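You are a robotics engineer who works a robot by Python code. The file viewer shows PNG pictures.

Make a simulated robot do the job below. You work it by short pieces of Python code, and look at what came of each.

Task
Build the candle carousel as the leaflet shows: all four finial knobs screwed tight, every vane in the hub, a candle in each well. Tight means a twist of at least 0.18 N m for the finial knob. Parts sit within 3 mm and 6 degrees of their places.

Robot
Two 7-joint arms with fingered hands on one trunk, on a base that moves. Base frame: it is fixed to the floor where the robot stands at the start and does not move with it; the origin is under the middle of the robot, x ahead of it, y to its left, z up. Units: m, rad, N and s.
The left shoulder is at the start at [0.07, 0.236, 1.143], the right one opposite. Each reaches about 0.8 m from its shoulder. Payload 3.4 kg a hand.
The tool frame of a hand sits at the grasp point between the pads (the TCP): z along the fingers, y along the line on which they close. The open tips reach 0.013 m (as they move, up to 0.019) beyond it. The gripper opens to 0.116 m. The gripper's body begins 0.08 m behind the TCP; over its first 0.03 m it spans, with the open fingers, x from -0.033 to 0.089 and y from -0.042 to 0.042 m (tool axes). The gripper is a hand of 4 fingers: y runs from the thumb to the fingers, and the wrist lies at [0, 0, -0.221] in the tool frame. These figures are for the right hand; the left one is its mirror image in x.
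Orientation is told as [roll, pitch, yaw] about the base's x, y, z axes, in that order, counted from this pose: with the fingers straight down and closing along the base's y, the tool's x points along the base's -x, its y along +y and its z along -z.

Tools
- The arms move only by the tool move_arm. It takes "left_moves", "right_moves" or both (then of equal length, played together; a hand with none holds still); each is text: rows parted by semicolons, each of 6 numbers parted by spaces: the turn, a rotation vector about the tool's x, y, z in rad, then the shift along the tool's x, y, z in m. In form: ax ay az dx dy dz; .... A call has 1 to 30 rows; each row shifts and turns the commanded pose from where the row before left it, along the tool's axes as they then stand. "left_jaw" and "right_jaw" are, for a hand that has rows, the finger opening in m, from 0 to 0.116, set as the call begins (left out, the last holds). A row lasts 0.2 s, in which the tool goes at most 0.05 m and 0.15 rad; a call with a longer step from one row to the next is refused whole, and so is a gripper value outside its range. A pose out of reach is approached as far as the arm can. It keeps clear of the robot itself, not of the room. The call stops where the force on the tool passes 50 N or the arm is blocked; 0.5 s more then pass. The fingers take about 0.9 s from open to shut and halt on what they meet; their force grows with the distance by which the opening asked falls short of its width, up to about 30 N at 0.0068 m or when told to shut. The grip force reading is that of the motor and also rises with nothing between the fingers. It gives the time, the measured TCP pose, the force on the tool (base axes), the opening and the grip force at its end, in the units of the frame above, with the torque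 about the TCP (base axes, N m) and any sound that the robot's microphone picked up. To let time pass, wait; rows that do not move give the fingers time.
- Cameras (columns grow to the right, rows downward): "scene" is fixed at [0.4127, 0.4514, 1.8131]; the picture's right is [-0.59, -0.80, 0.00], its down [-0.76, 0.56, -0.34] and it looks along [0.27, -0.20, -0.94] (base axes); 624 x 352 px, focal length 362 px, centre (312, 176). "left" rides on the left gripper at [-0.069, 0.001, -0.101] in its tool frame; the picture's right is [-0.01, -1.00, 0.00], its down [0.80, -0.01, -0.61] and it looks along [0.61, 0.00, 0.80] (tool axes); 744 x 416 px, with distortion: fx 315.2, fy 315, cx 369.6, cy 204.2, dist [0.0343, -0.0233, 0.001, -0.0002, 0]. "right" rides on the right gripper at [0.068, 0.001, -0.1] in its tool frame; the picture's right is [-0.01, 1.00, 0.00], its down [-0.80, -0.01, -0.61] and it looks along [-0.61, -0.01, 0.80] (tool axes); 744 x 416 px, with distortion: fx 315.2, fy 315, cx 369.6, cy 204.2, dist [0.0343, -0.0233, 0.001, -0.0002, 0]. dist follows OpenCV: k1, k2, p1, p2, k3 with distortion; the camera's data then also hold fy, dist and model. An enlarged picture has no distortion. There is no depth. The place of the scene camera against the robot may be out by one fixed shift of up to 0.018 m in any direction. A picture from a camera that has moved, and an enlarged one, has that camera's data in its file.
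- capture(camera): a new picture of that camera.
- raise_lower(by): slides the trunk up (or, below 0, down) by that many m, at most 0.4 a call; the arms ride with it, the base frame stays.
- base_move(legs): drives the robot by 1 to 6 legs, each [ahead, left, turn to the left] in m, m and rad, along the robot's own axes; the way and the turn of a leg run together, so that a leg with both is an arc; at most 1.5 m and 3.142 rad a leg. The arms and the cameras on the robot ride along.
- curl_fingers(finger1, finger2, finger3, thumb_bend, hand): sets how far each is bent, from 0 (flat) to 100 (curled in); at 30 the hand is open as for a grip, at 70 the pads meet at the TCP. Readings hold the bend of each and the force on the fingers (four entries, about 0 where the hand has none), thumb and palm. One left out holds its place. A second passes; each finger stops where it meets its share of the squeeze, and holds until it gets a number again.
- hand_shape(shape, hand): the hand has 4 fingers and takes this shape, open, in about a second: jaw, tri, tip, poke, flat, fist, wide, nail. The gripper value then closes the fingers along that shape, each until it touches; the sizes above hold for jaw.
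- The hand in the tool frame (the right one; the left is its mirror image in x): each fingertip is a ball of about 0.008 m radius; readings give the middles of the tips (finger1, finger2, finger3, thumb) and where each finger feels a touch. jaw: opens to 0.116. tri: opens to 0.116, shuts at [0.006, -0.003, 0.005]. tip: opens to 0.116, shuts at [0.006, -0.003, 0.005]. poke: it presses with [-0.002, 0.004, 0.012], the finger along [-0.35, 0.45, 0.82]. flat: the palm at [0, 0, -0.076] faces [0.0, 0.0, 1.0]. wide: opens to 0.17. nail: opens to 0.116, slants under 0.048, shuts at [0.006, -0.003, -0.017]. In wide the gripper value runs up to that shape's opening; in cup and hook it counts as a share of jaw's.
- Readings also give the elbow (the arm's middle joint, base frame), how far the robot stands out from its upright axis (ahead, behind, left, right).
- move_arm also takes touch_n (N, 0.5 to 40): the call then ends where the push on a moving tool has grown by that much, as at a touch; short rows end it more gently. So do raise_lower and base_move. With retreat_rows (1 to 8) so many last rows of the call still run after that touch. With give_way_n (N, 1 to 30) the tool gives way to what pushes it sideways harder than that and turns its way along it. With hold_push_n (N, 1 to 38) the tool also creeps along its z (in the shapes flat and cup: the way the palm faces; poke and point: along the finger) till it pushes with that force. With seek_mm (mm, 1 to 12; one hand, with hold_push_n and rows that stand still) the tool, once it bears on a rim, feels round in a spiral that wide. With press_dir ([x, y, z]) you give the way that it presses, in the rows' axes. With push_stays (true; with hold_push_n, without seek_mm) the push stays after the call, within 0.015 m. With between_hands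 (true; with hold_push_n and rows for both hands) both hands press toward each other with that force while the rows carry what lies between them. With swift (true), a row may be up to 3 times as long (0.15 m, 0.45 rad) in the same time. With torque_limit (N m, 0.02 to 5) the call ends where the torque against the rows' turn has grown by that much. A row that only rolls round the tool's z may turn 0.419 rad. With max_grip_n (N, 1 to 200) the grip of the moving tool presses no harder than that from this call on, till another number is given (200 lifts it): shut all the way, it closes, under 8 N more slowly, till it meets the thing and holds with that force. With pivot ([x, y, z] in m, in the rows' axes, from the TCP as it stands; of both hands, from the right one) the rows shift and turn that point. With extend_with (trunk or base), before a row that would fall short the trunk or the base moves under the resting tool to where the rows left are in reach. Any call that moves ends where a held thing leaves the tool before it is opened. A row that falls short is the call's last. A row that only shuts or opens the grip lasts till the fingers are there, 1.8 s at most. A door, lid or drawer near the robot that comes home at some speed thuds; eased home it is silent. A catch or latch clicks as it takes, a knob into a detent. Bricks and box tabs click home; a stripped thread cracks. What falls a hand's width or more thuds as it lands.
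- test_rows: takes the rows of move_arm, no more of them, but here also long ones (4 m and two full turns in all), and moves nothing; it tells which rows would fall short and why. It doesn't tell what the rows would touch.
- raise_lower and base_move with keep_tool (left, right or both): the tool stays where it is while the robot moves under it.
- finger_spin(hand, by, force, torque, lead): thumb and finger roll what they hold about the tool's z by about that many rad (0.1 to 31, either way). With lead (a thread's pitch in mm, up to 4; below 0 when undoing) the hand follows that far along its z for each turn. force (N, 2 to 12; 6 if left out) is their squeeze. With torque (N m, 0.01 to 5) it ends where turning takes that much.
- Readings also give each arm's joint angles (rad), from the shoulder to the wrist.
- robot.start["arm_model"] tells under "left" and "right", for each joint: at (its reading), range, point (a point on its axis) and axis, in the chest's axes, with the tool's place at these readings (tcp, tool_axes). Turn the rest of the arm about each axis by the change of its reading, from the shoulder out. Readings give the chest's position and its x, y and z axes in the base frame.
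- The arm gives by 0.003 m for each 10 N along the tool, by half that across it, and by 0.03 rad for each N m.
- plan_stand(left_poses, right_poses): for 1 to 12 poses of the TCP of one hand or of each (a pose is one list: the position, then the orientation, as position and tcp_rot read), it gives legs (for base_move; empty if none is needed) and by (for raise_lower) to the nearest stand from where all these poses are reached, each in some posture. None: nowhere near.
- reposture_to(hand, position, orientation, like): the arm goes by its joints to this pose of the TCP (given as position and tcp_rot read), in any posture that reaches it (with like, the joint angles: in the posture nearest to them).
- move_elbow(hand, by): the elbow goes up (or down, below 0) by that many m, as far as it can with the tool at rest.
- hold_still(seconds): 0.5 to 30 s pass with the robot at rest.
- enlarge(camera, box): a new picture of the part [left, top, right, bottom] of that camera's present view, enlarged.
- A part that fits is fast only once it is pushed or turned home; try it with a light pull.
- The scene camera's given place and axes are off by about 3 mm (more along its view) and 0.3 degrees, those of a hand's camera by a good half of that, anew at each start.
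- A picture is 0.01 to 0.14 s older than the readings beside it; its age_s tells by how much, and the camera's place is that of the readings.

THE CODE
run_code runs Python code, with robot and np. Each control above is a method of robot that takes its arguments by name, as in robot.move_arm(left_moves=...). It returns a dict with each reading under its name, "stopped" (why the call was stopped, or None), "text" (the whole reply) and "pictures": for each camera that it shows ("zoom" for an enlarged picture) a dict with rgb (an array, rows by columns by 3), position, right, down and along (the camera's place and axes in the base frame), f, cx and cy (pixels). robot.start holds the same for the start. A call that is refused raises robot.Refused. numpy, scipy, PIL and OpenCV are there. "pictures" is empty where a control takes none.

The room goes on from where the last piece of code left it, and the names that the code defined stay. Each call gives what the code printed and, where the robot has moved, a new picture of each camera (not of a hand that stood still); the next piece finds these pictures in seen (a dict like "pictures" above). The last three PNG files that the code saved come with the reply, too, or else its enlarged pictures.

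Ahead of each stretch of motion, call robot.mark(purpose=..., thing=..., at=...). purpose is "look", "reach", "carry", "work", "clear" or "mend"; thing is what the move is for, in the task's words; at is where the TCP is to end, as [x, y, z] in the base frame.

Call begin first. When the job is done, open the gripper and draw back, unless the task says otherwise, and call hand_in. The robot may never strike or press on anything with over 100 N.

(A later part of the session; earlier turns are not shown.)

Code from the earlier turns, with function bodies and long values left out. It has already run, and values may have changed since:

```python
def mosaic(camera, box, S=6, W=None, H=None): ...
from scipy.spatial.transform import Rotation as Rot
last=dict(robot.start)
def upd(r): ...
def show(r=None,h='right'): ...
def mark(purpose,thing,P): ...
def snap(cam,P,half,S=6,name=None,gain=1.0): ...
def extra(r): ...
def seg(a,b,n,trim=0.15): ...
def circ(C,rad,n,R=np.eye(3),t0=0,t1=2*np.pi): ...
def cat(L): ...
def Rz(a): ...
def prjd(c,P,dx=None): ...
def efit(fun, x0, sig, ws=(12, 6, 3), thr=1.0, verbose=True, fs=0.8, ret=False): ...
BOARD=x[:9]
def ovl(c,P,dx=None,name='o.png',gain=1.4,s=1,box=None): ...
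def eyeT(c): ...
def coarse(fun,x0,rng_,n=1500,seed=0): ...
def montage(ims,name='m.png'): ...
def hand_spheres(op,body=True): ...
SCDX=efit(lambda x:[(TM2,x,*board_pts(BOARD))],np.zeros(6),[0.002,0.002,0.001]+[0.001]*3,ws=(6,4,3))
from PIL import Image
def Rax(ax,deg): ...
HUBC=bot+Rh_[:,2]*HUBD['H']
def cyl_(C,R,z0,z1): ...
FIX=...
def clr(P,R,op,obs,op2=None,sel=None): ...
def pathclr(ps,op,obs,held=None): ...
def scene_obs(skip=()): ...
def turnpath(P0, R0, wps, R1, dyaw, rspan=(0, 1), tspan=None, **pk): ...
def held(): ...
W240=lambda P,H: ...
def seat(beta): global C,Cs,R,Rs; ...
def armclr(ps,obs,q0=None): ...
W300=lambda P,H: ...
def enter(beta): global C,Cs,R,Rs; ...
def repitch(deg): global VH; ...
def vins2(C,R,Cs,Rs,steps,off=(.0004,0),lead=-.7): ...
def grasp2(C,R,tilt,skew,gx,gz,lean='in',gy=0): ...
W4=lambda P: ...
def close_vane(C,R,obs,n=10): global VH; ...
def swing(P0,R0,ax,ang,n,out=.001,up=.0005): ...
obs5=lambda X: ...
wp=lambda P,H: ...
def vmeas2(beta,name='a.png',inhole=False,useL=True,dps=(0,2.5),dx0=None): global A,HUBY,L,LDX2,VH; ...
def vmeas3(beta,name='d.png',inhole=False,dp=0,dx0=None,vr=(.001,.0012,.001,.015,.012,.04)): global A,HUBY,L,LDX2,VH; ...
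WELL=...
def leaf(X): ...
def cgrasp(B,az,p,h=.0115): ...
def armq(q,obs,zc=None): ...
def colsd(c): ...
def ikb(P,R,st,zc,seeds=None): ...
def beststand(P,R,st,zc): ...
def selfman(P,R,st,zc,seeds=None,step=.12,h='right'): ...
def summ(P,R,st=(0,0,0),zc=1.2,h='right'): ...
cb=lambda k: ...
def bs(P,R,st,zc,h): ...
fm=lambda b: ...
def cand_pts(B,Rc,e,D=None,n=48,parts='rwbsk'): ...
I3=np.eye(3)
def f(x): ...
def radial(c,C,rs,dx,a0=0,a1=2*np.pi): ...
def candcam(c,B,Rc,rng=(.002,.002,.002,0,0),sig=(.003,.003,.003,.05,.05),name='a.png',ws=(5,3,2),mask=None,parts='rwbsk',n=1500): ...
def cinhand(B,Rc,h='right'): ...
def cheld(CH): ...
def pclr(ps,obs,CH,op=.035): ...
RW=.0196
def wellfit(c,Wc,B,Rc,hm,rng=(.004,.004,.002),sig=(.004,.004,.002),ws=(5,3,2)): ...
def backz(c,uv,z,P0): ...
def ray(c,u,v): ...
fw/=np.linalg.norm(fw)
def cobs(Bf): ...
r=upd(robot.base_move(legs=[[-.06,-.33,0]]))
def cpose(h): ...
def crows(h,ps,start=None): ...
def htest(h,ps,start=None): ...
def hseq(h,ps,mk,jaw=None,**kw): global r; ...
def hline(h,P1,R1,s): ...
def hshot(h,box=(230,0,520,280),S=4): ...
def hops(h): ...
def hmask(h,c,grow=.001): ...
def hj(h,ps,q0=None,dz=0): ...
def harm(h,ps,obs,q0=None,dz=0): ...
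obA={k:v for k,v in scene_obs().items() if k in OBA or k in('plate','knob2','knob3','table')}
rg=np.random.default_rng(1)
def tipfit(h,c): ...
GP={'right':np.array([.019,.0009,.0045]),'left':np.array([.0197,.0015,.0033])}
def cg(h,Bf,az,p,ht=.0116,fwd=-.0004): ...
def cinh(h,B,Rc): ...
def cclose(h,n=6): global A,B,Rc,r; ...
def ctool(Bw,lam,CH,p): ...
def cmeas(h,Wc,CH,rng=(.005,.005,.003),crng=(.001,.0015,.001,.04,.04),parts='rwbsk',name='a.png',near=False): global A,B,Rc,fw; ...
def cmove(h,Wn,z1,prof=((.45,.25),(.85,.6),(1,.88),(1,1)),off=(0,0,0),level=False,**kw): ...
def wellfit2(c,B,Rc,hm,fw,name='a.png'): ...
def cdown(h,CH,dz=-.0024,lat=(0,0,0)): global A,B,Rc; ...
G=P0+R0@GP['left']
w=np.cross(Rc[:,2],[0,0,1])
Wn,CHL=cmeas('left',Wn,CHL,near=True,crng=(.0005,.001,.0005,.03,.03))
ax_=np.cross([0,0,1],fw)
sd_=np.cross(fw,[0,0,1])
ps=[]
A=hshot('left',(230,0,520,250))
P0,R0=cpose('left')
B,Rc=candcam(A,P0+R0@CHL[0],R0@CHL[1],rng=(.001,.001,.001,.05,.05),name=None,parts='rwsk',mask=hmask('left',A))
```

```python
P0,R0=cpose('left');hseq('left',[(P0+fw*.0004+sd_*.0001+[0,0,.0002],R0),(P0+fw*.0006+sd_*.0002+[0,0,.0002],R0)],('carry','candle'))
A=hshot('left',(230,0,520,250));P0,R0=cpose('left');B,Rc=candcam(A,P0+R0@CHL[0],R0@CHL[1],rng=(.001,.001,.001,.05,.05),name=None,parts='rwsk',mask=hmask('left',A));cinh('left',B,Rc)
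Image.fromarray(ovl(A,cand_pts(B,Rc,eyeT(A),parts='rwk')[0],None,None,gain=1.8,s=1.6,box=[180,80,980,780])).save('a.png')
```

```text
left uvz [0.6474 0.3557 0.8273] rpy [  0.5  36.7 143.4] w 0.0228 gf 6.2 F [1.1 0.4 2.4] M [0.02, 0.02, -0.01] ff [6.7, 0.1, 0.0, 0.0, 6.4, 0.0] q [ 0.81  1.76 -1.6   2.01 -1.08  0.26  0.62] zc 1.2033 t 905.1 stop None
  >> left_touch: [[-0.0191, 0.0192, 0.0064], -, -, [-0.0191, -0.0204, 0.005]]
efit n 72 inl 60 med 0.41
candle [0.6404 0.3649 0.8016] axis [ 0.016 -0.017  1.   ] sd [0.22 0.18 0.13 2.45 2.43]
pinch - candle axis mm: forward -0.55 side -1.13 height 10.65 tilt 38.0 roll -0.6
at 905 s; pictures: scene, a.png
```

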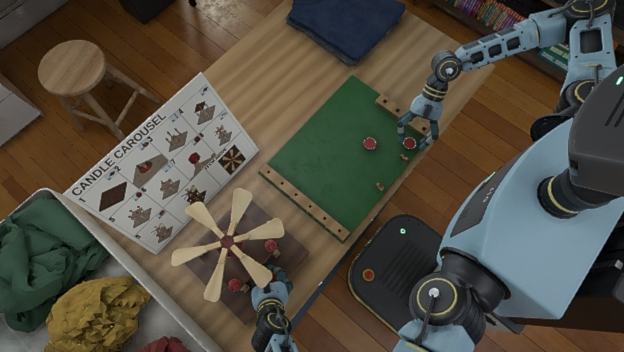

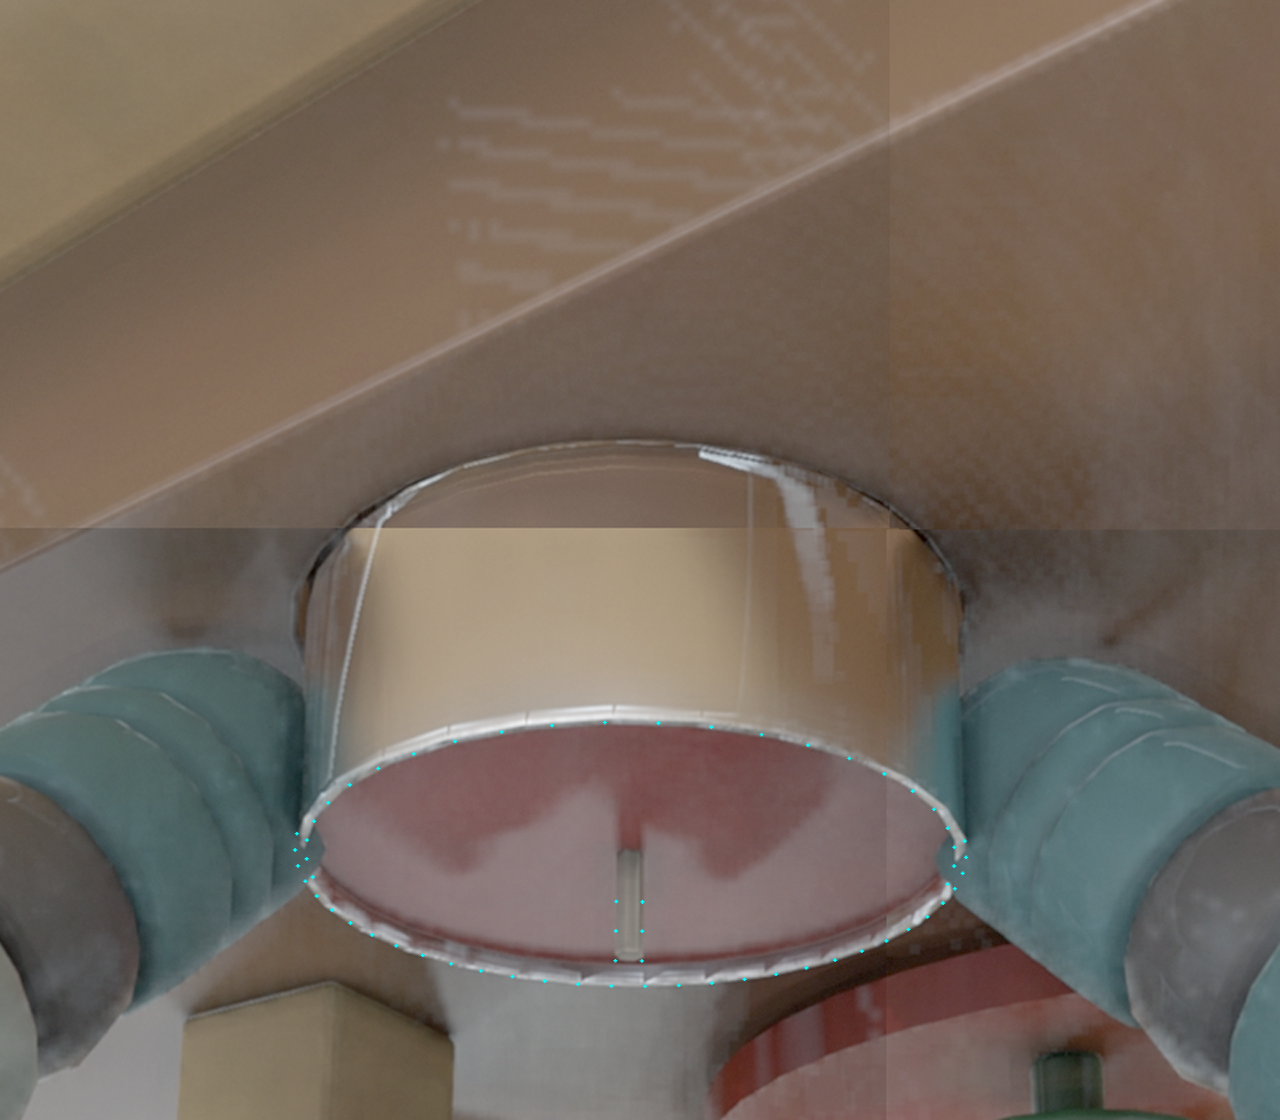

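```python
Sx=snap('scene',WELL['near'],(16,16),S=6);Rx_=snap('right',WELL['near'],(25,18),S=6)
montage([ovl(Sx,HUBC[None]+9,None,None,s=4.5,gain=1.8),ovl(Rx_,HUBC[None]+9,None,None,s=4,gain=1.8)[::-1,::-1]],'b.png')
```

```text
at 905 s; pictures: none, as the robot has not moved
```

View /workdir/runs/start0/b.png

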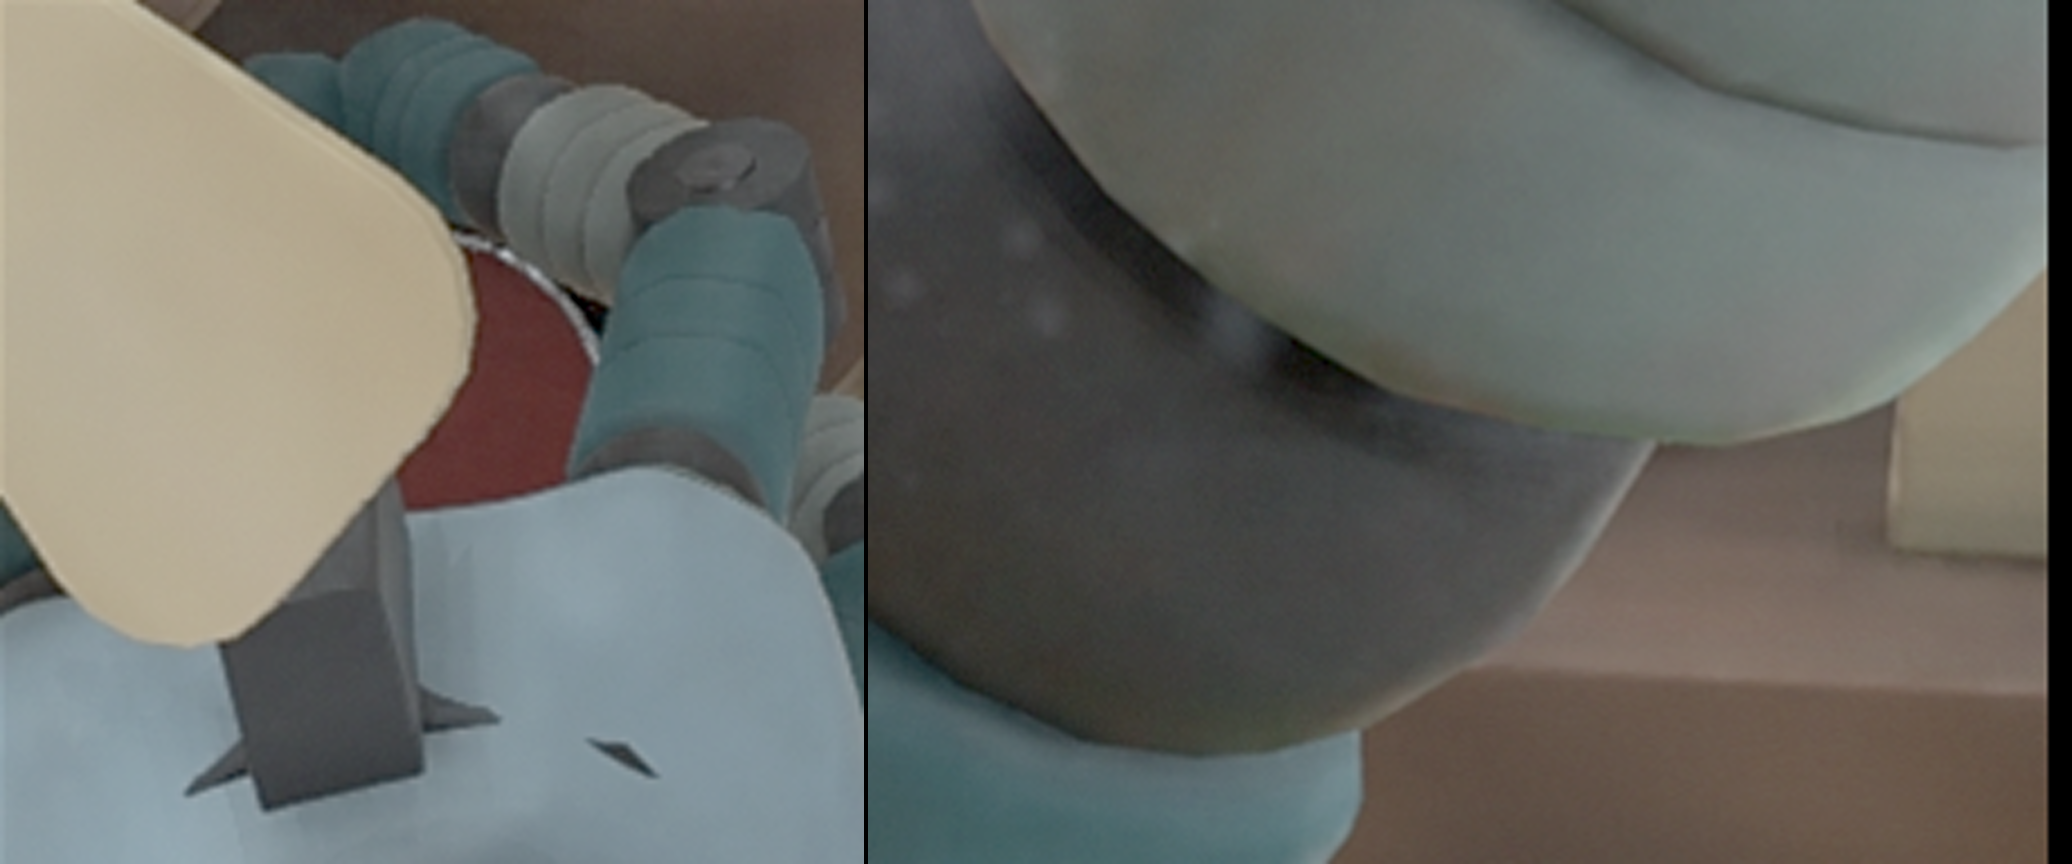

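```python
Aw=mosaic('left',[120,0,744,220],S=4);Aw['kind']='left';Aw['dx']=None
Bd=np.r_[BOARD[:2],BOARD[2]];e=eyeT(Aw);hm=hmask('left',Aw,.002);csd=lambda X:cyl_([0,0],.019,-.0003,.015)((X-B)@Rc)
def bpts(x):
    Rq=Rz(BOARD[3]+x[3])@Rot.from_rotvec([x[5],x[6],0]).as_matrix();C_=Bd+x[:3];H=.125+x[4];w=BOARD[6];Ls=[]
    Ls.append(circ(C_+Rq@[0,w,0],RW,60,Rq));Ls.append(circ(C_+Rq@[-w,0,0],RW,16,Rq,np.radians(143+72),np.radians(143+95)));Ls.append(circ(C_+Rq@[-w,0,0],RW,8,Rq,np.radians(143-92),np.radians(143-75)))
    Ls.append(seg(C_+Rq@[-H,.04,0],C_+Rq@[-H,-.12,0],50))
    return cat(Ls)
P,T=bpts(np.r_[Wn-WELL['near'],0,0,0,0]);uv=prjd(Aw,P);m=~hm(P)&(uv[:,0]>10)&(uv[:,0]<Aw['rgb'].shape[1]-10)&(uv[:,1]>12)
f=lambda x:[(Aw,None,*[a[m] for a in bpts(x)])]
x0=np.r_[B-WELL['near']+[0,0,.0005],0,.001,0,0];x=coarse(f,x0,(.002,.002,.0015,.015,.003,.006,.006),n=3000);x,sd=efit(f,x,[.002,.002,.002,.02,.003,.005,.005],ws=(4,3,2),ret=True,thr=.4)
Rq=Rz(BOARD[3]+x[3])@Rot.from_rotvec([x[5],x[6],0]).as_matrix();Wb=Bd+x[:3]+Rq@[-BOARD[6],0,0];d=B-Wb;print(x*1000,sd*1000,'fwd,right,up',np.array([d@fw,d@sd_,d[2]])*1000)
Image.fromarray(ovl(Aw,f(x)[0][2],None,None,gain=1.8)).save('b.png')
```

```text
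efit n 129 inl 94 med 0.58
[ 2.7414  1.3043 -1.4377  4.7946  0.6369  0.0016  2.4661] [0.1652 0.0536 0.164  1.5017 0.2171 1.594  1.7421] fwd,right,up [-2.2697  0.0988  0.3548]
at 905 s; pictures: none, as the robot has not moved
```

View /workdir/runs/start0/b.png

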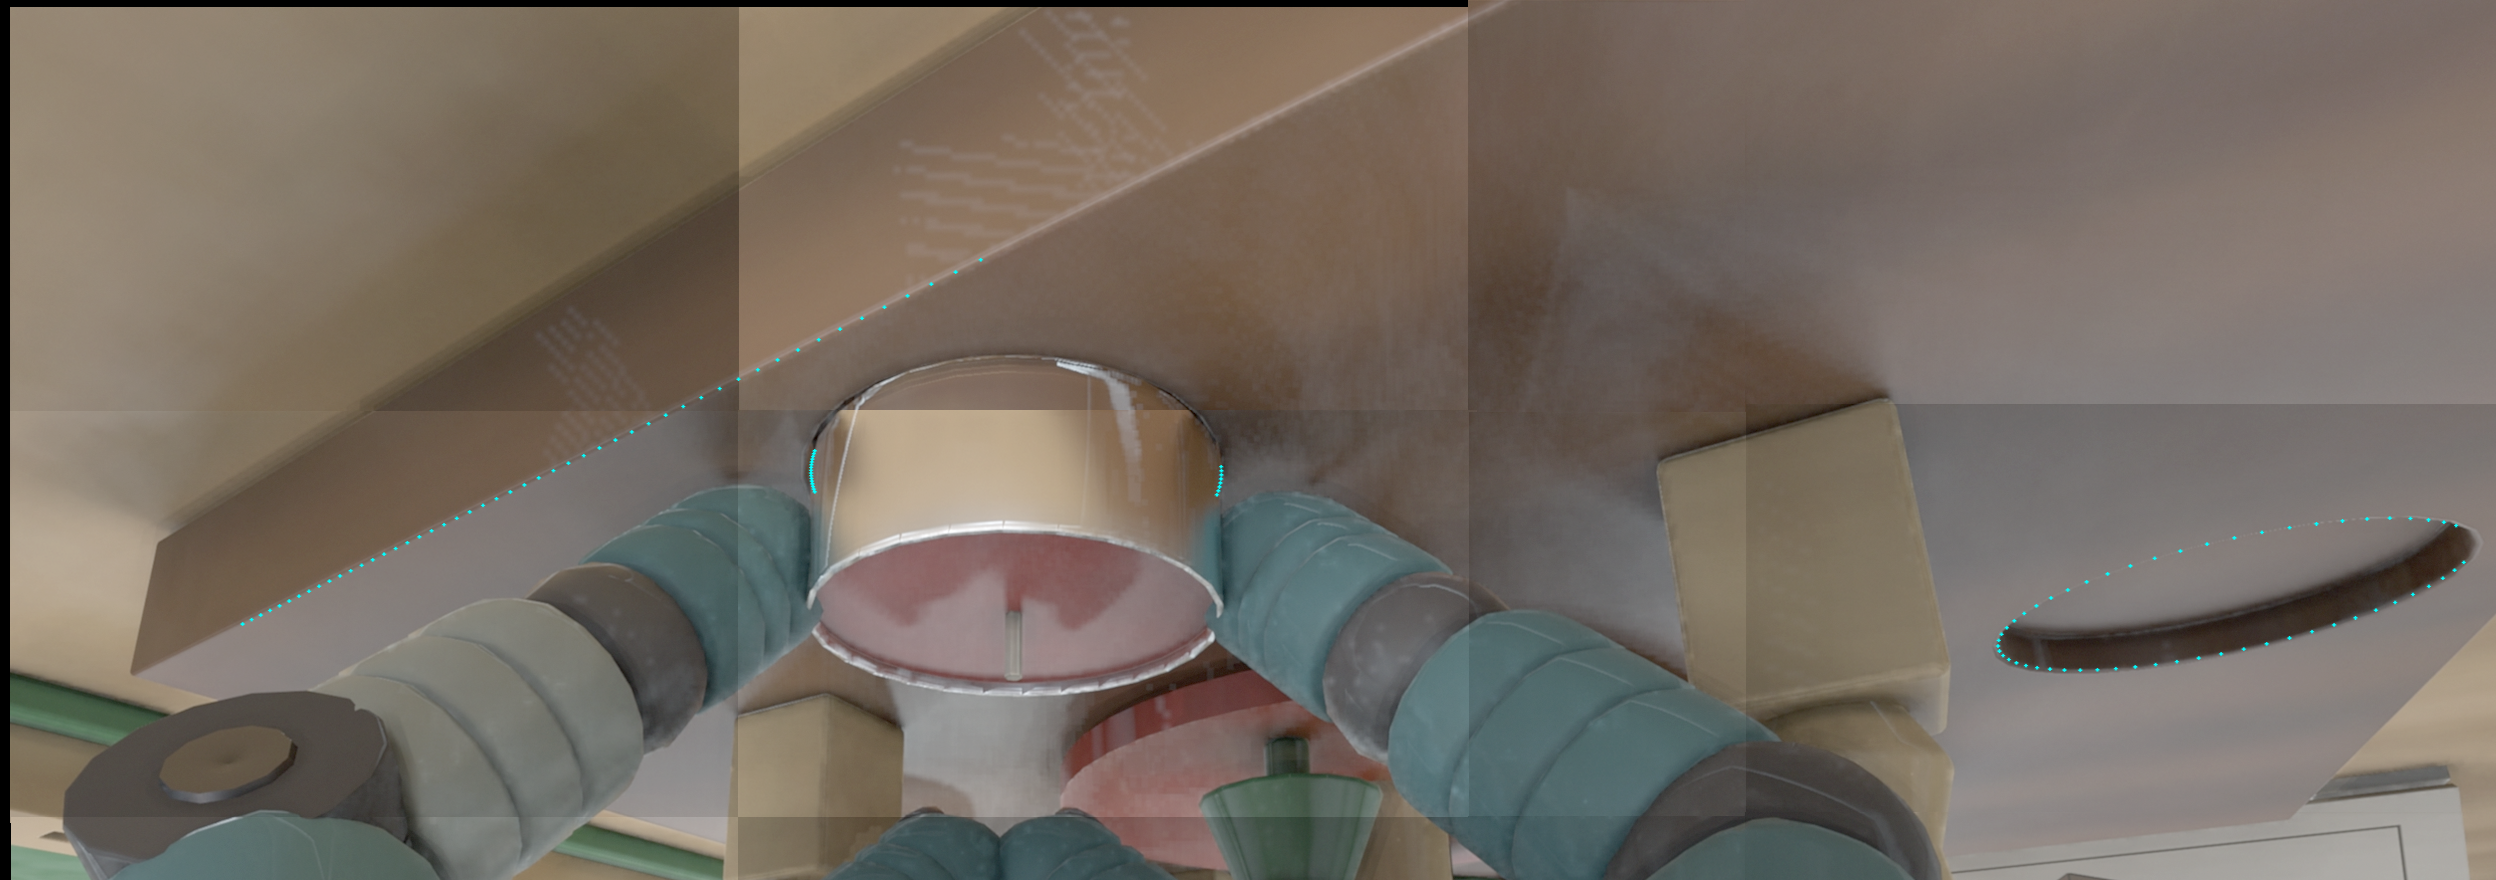

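```python
def clook(h,CH,name='a.png'):
    global A,B,Rc
    A=hshot(h,(230,0,520,250));P0,R0=cpose(h);B,Rc=candcam(A,P0+R0@CH[0],R0@CH[1],rng=(.001,.001,.001,.05,.05),name=None,parts='rwsk',mask=hmask(h,A));cinh(h,B,Rc)
    Image.fromarray(ovl(A,cand_pts(B,Rc,eyeT(A),parts='rwk')[0],None,None,gain=1.8,s=1.6,box=[180,80,980,780])).save(name)
P0,R0=cpose('left');hseq('left',[(P0+fw*.0003+[0,0,.0004],R0),(P0+fw*.0007+sd_*.0001+[0,0,.0005],R0)],('carry','candle'));clook('left',CHL)
```

```text
left uvz [0.6475 0.3553 0.8272] rpy [  0.5  36.6 143.4] w 0.0228 gf 6.7 F [0.7 1.3 3.1] M [0.06, 0.06, -0.01] ff [7.3, 0.0, 0.1, 0.0, 7.1, 0.0] q [ 0.81  1.76 -1.6   2.01 -1.09  0.26  0.63] zc 1.2033 t 905.8 stop None
  >> left_touch: [[-0.0195, 0.019, 0.006], -, -, [-0.0188, -0.0213, 0.0065]]
efit n 73 inl 57 med 0.47
candle [0.6405 0.3645 0.8014] axis [ 0.006 -0.005  1.   ] sd [0.22 0.19 0.14 2.66 2.5 ]
pinch - candle axis mm: forward -0.49 side -1.17 height 10.75 tilt 37.1 roll -0.5
at 906 s; pictures: scene, a.png
```

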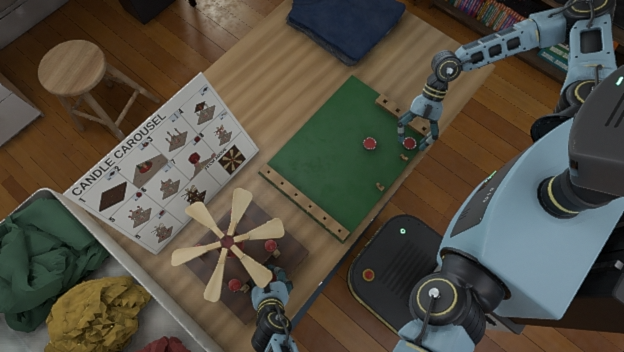

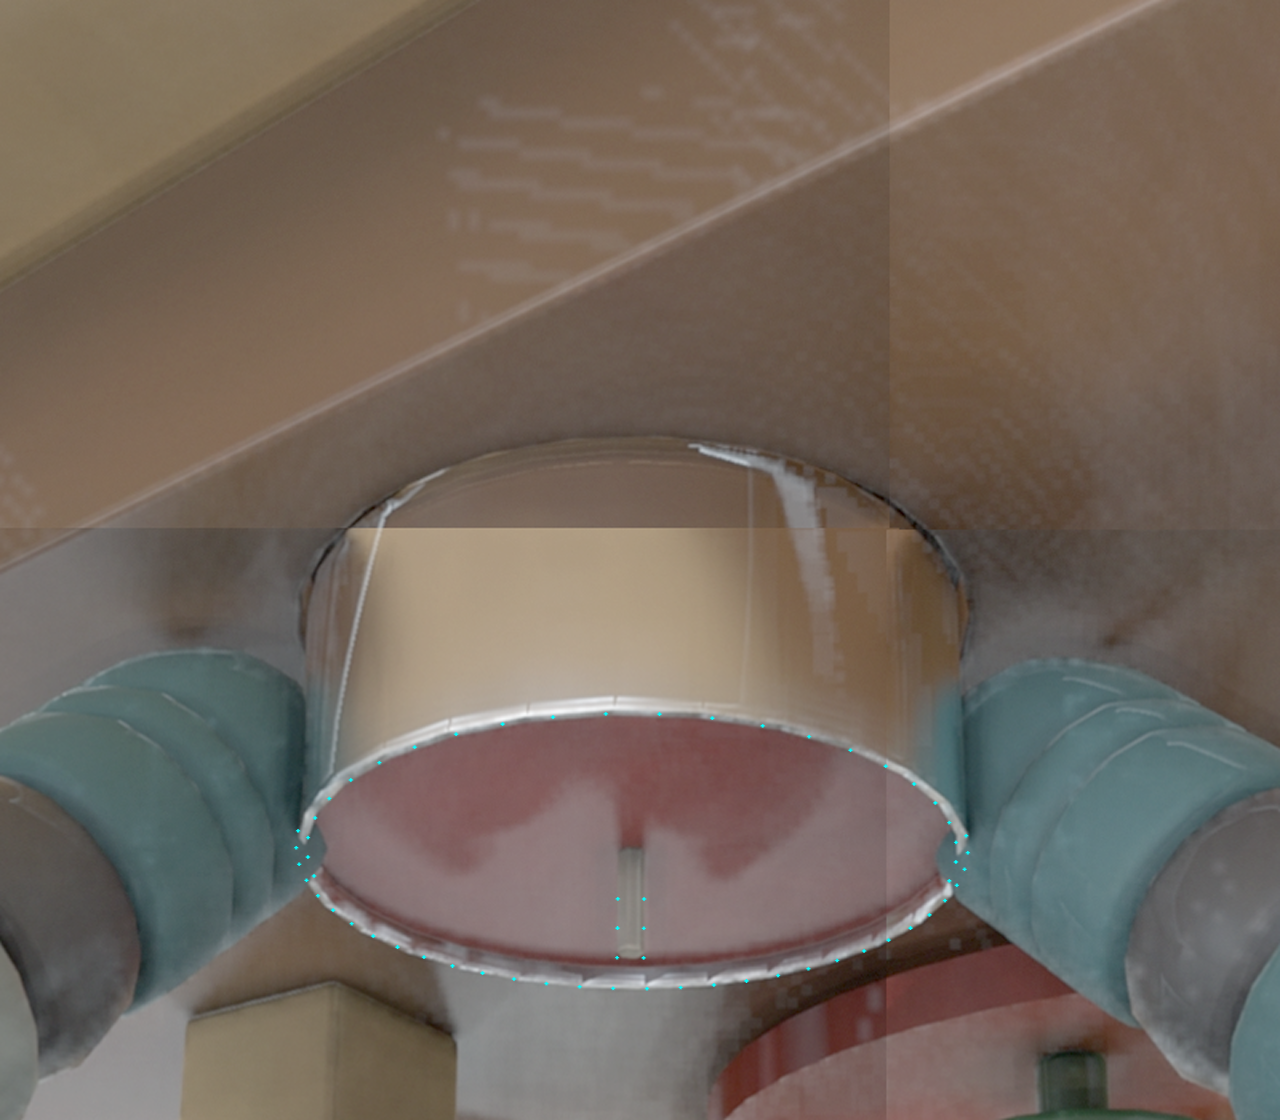

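```python
def crel(h,Wc):
    global A,B,Rc,r
    P0,R0=cpose(h);mark('clear','candle',P0);b=last[h+'_bend'];r=upd(robot.curl_fingers(finger1=b[0]-5,thumb_bend=b[3]-5,hand=h));show(h=h);extra(r);print(last[h+'_fingertips'],last[h+'_bend'])
    B0_=B.copy();A=hshot(h,(230,0,520,250));B,Rc=candcam(A,B-[0,0,.003],I3,rng=(.002,.002,.003,.13,.13),name=None,parts='rwk',mask=hmask(h,A),n=2500);print('dropped by',((B-B0_)*1000).round(2))
    Image.fromarray(ovl(A,cand_pts(B,Rc,eyeT(A),parts='rwk')[0],None,None,gain=1.8,s=1.6,box=[180,80,980,780])).save('a.png')
print(last['left_bend']);crel('left',WELL['near'])
```

```text
[59.0, 71.0, 71.0, 57.0]
left uvz [0.6485 0.3544 0.827 ] rpy [  0.4  36.6 143.5] w 0.0488 gf 1.9 F [-0.  -0.1  3.5] M [0.03, 0.04, -0.03] ff [1.8, 0.1, 0.0, 0.0, 1.3, 0.0] q [ 0.81  1.76 -1.6   2.01 -1.09  0.26  0.63] zc 1.2033 t 906.6 stop None
  >> left_touch: [[-0.0225, 0.0306, 0.0144], -, -, [-0.0231, -0.0387, 0.0134]]
  >> right_mean force: [0.27, -0.02, 0.1]
[[-0.0185, 0.0286, 0.0056], [0.0193, 0.0055, 0.0038], [0.0197, -0.0063, 0.0042], [-0.0174, -0.0355, 0.0044]] [56.0, 71.0, 71.0, 51.0]
efit n 80 inl 66 med 0.44
candle [0.6415 0.3631 0.7976] axis [-0.008  0.004  1.   ] sd [0.16 0.11 0.1  2.51 2.43]
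dropped by [ 1.   -1.39 -3.8 ]
at 907 s; pictures: scene, left, a.png
```

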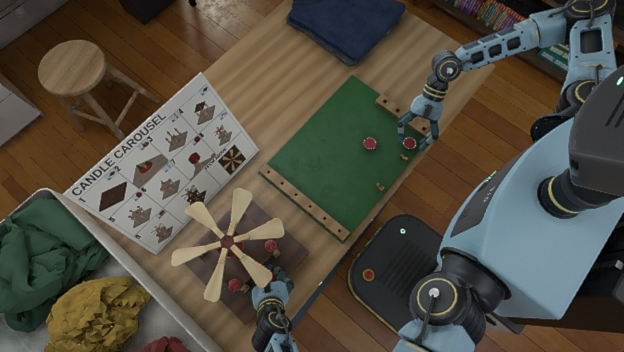

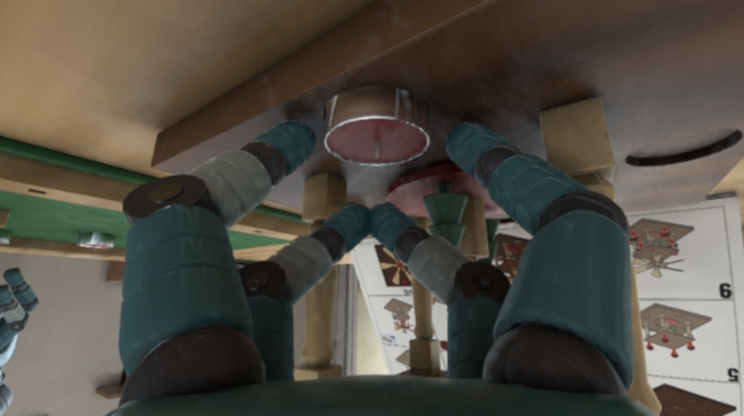

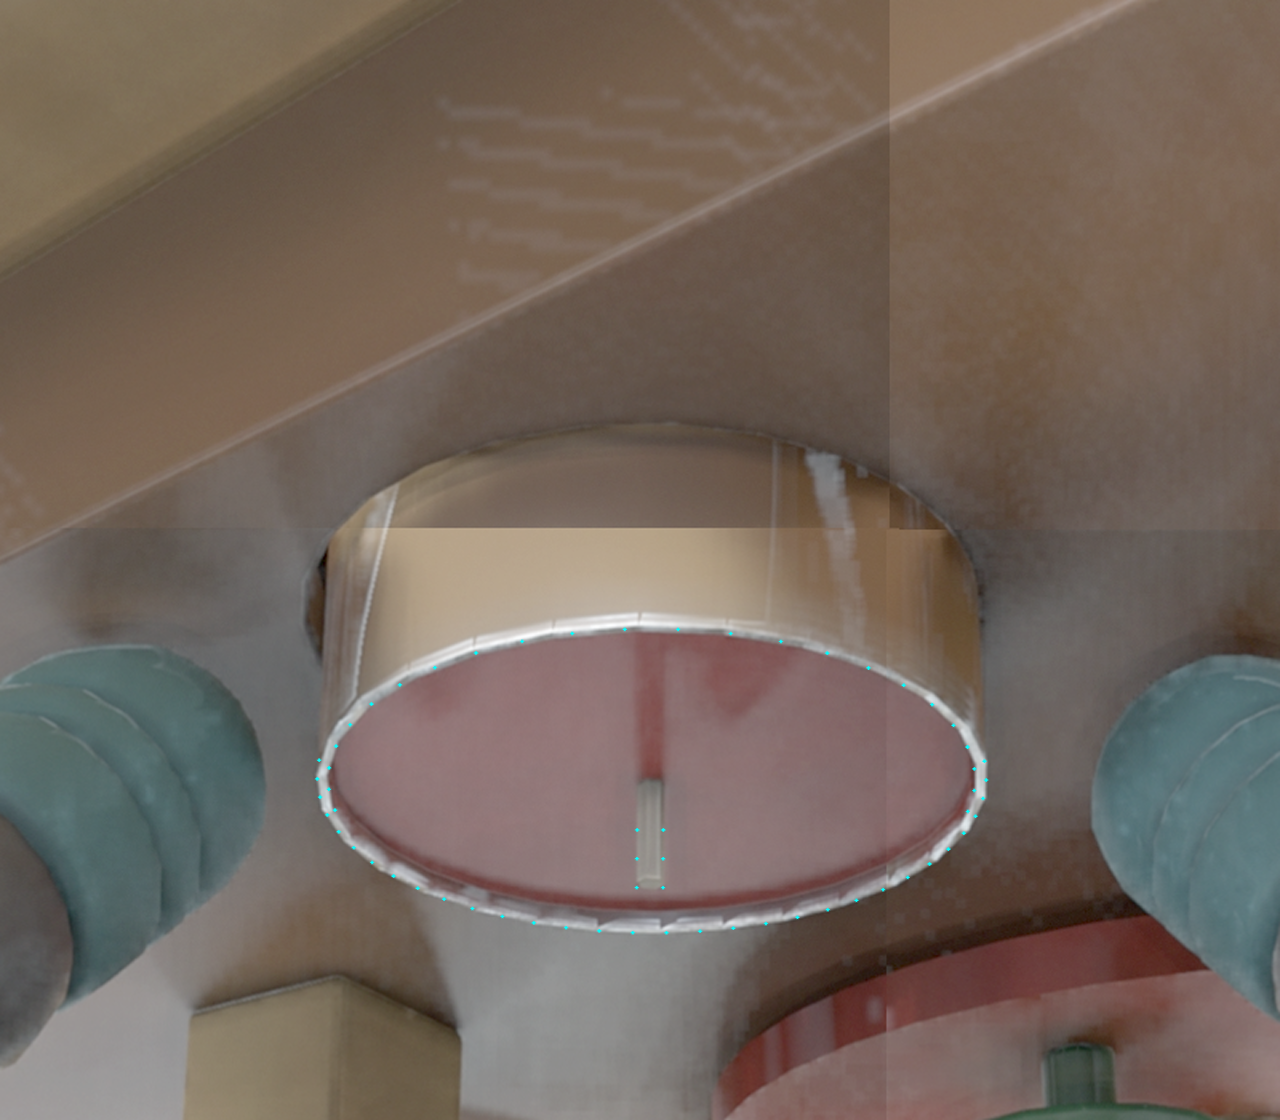

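```python
FIX['wn']=cobs(WELL['near']-[0,0,.0045])
def handobs(h,op=None,pose_=None):
    P0,R0=pose_ or cpose(h);S=hand_spheres(hops(h)[0] if op is None else op);Q=P0+S[:,:3]@R0.T
    return lambda X:(np.linalg.norm(X[:,None]-Q[None],axis=2)-S[:,3]).min(1)
P0,R0=cpose('left');obR=dict(scene_obs(),rh=handobs('right'));ob3=dict(obR);ob3.pop('c3')
for az in(45,60,75):
    P3,R3=cg('left',cb('c3')+[.003,0,0],az,37);print(az,clr(P3,R3,.048,ob3),clr(P3+[0,0,.028],R3,.048,ob3),clr(P3,R3,.048,{'rh':handobs('right',.048,cg('right',cb('c2')+[.0016,0,0],-72,38))}))
P3,R3=cg('left',cb('c3')+[.003,0,0],60,37)
pre=[(P0+[0,0,.003],R0),(P0+[-.001,.0005,.009],R0)]
obP={k:v for k,v in obR.items() if k in('v180','v240','v120','v300','col2','col3','plate','board','vrack','rest1','knob2','knob3','wn','c3','rh')};best=None
for i in range(120):
    w1=np.r_[rg.uniform(.58,.67),rg.uniform(.03,.16),rg.uniform(.85,.87)];w2=np.r_[rg.uniform(.57,.61),rg.uniform(.26,.34),rg.uniform(.845,.855)];r0,r1=rg.uniform(.08,.25),rg.uniform(.7,.95)
    p2=turnpath(pre[-1][0],R0,[P0+[-.012,.005,.019],w2,w1,P3+[0,.004,.04],P3+[0,0,.028]],R3,-83,rspan=(r0,r1),rad=.05,vmax=.04)
    o,Q=harm('left',pre+p2,obA);c=min(next(iter(clr(P_,R_,.048,obP,op2=0,sel=1).values())) for P_,R_ in p2[3:-3]);s=min(o['m']/.25,o['arm'][0]/25,c/22,o['sv']/.15)
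    if best is None or s>best[0]: best=(s,w1,w2,r0,r1,o,c,p2)
print(best[:7],len(best[7]));ps=best[7]
print([(next(iter(d)),round(next(iter(d.values())))) for d in[clr(P_,R_,.048,obP,op2=0,sel=1) for P_,R_ in pre+ps]]);print(pathclr(pre+ps,.048,obP));print(htest('left',pre+ps)[:100])
```

```text
45 {'mat': 2.3, 'table': 10.1, 'rest2': 45.4, 'rh': 46.6} {'mat': 30.3, 'rh': 32.0, 'table': 38.1, 'rest2': 57.3} {'rh': 31.8}
60 {'mat': 2.3, 'table': 10.1, 'rh': 38.1, 'rest2': 41.3} {'rh': 24.7, 'mat': 30.3, 'table': 38.1, 'rest2': 54.2} {'rh': 21.6}
75 {'mat': 2.3, 'table': 10.1, 'rh': 29.7, 'rest2': 44.2} {'rh': 21.5, 'mat': 30.3, 'table': 38.1, 'rest2': 55.3} {'rh': 18.0}
(0.68, array([0.598 , 0.0822, 0.8523]), array([0.5926, 0.3178, 0.8519]), 0.08122188841914127, 0.9456171738980399, {'arm': (21, 'v240'), 'm': 0.17, 'err': 0.0002, 'sv': 0.12, 'svend': 0.39, 'step': 0.19, 'q': array([ 1. ,  0.2, -1.4,  1.3, -1.5,  1.2,  0.4])}, 16.5) 18
[('wn', 3), ('wn', 5), ('wn', 6), ('wn', 9), ('wn', 12), ('wn', 16), ('board', 26), ('board', 26), ('v180', 26), ('vrack', 24), ('vrack', 24), ('v240', 30), ('v240', 43), ('rest1', 42), ('rest1', 30), ('rest1', 38), ('c3', 27), ('c3', 25), ('c3', 22), ('c3', 18)]
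[('wn', 3.1), ('col2', 5.3), ('col2', 5.9), ('wn', 9.0), ('wn', 11.8), ('wn', 16.5), ('board', 25.6), ('board', 25.7), ('v180', 25.6), ('vrack', 24.5), ('vrack', 24.3), ('v240', 29.9), ('v240', 43.4), ('rest1', 42.1), ('rest1', 29.8), ('rest1', 38.1), ('c3', 27.2), ('c3', 25.0), ('c3', 22.1), ('c3', 18.3)]
every row is in reach
left fingertips at the last pose, as now bent (base frame): [[0.663, 0.04, 0.8
at 907 s; pictures: scene
```

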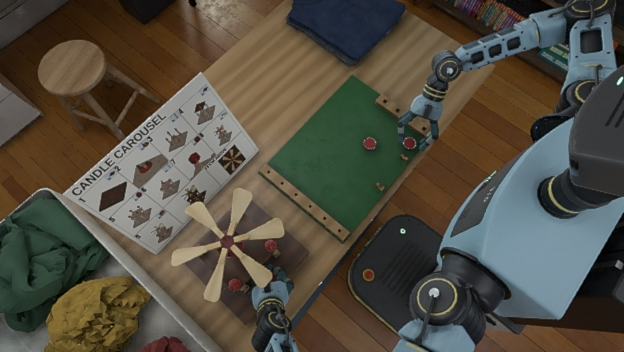

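```python
P3,R3=cg('left',cb('c3')+[.003,0,0],52,37);w1,w2,r0,r1=best[1:5]
ps=turnpath(pre[-1][0],R0,[P0+[-.012,.005,.019],w2,w1,P3+[0,.004,.04],P3+[0,0,.028]],R3,-91,rspan=(r0,r1),rad=.05,vmax=.04)
print(harm('left',pre+ps,obA)[0],min(pathclr(ps[3:],.048,obP),key=lambda t:t[1]));assert 'every row' in htest('left',pre+ps)
hseq('left',pre+ps[:2],('clear','candle'))
mark('reach','candle',ps[-1][0]);r=upd(robot.move_arm(left_moves=crows('left',ps[2:],ps[1]),left_jaw=.048,max_grip_n=200));show(h='left');extra(r)
A=hshot('left');BL,_=candcam(A,cb('c3')+[.003,0,0],I3,rng=(.005,.005,.003,0,0),sig=(.003,.003,.003,.004,.004),name='a.png',mask=hmask('left',A));print((BL-cb('c3'))*1000)
Ar=hshot('right');BR,_=candcam(Ar,cb('c2')+[.0016,0,.001],I3,rng=(.003,.003,.002,0,0),sig=(.003,.003,.002,.003,.003),parts='rwk',name=None,mask=hmask('right',Ar));print((BR-cb('c2'))*1000);show()
```

```text
{'arm': (18, 'v240'), 'm': 0.19, 'err': 0.0002, 'sv': 0.13, 'svend': 0.36, 'step': 0.19, 'q': array([ 1. ,  0.1, -1.4,  1.2, -1.5,  1.3,  0.2])} ('wn', 14.3)
left uvz [0.6489 0.3552 0.8295] rpy [  0.5  36.6 143.5] w 0.0489 gf 0.1 F [ 0.8  0.7 -0.3] M [0.03, 0.02, -0.03] ff [0.1, 0.1, 0.0, 0.0, 0.1, 0.1] q [ 0.81  1.77 -1.59  2.02 -1.09  0.26  0.63] zc 1.2033 t 907.5 stop stopped in row 3 (left hand): the held thing left the tool; the commanded pose is now the measured one
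  >> stopped in row 3 (left hand): the held thing left the tool; the commanded pose is now the measured one
left uvz [ 0.6851 -0.1328  0.8258] rpy [ 0.2 37.1 52.2] w 0.0476 gf 0.0 F [-0.3  0.2 -0.7] M [-0.03, -0.01, 0.01] ff [0.0, 0.0, 0.0, 0.0, 0.0, 0.0] q [ 1.04  0.11 -1.42  1.1  -1.44  1.24  0.18] zc 1.2005 t 912.3 stop None
  >> the left forearm leant on something, up to 7 N
efit n 54 inl 29 med 0.97
candle [ 0.6795 -0.1315  0.7904] axis [-0.     0.001  1.   ] sd [0.18 0.21 0.15 3.35 2.84]
[-0.1049 -3.0145  1.6284]
efit n 32 inl 19 med 0.85
candle [ 0.5876 -0.2037  0.7906] axis [-0. -0.  1.] sd [0.15 0.33 0.3  2.7  2.78]
[-0.5411  4.1164  1.7847]
right uvz [ 0.5862 -0.1926  0.8584] rpy [  0.2 -37.9 107.6] w 0.047 gf 0.0 F [ 0.   0.  -0.4] M [-0.02, -0.01, -0.01] ff [0.0, 0.0, 0.1, 0.0, 0.0, 0.1] q [ 1.24  1.31 -1.8   2.12 -1.24  0.9   0.21] zc 1.2005 t 912.3 stop None
at 912 s; pictures: scene, left, a.png
```

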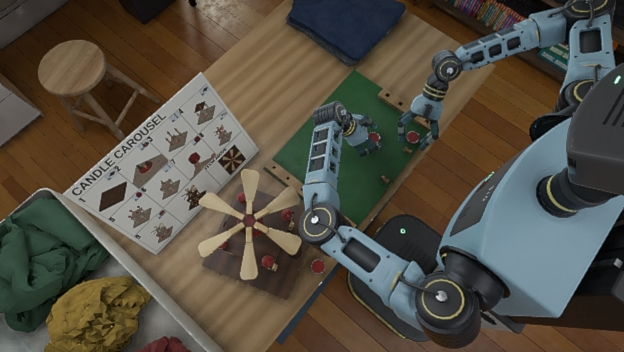

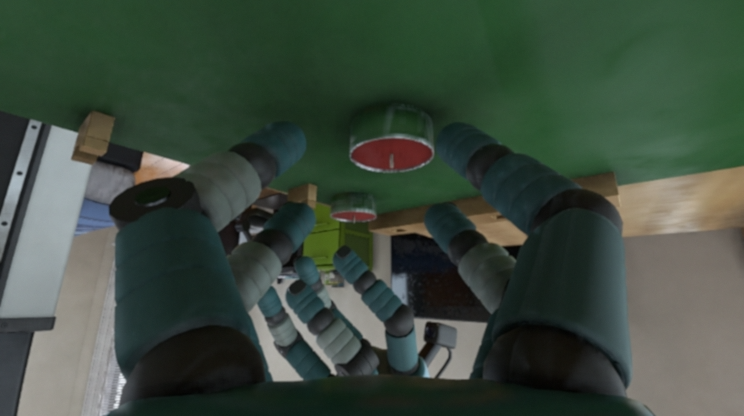

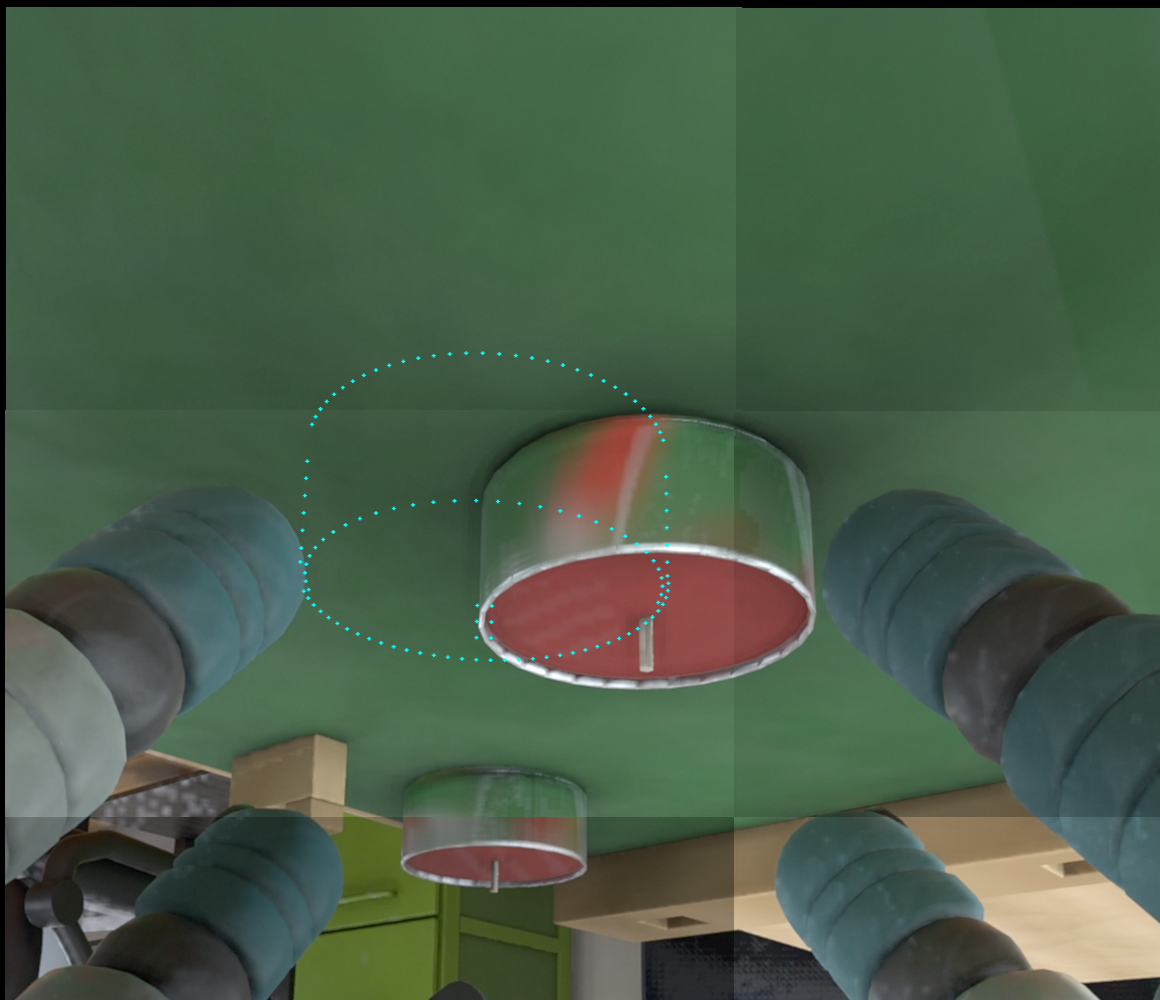

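```python
print(r['text'][-700:])
Sx=mosaic('scene',[170,140,350,320],S=6);Sx['kind']='scene';Sx['dx']=SCDX
Image.fromarray(ovl(Sx,HUBC[None]+9,None,None,gain=1.6,s=1.3)).save('b.png')
S2_=mosaic('scene',[250,50,450,250],S=5);Image.fromarray(np.clip((S2_['rgb']/255.)**(1/1.4)*255,0,255).astype(np.uint8)).save('c.png')
```

```text
right_bend: [54.0, 54.0, 54.0, 53.0]
right_finger forces: [0.0, 0.0, 0.1, 0.0, 0.0, 0.1]
right_fingertips: [[0.0189, 0.0329, 0.0052], [-0.019, 0.0319, 0.0051], [-0.0186, -0.0311, 0.0058], [0.0179, -0.0318, 0.0044]]
right_joint angles: [1.244, 1.309, -1.796, 2.122, -1.237, 0.901, 0.206]
right_elbow: [0.5377, -0.4064, 1.1639]
left joints allow a turn about the tool's z of: [3.142, -2.793]
the left forearm leant on something, up to 7 N
trunk travel left (down, up): [-0.709, 0.231]
robot x, y, heading: [0.2713, 0.0392, 0.217]
stands out: [0.554, 0.263, 0.305, 0.562]
chest position: [0.2758, 0.0354, 1.2005]
chest axes: [[0.9755, 0.2201, -0.0025], [-0.2201, 0.9755, 0.0013], [0.0027, -0.0007, 1.0]]
at 912 s; pictures: b.png, c.png
```

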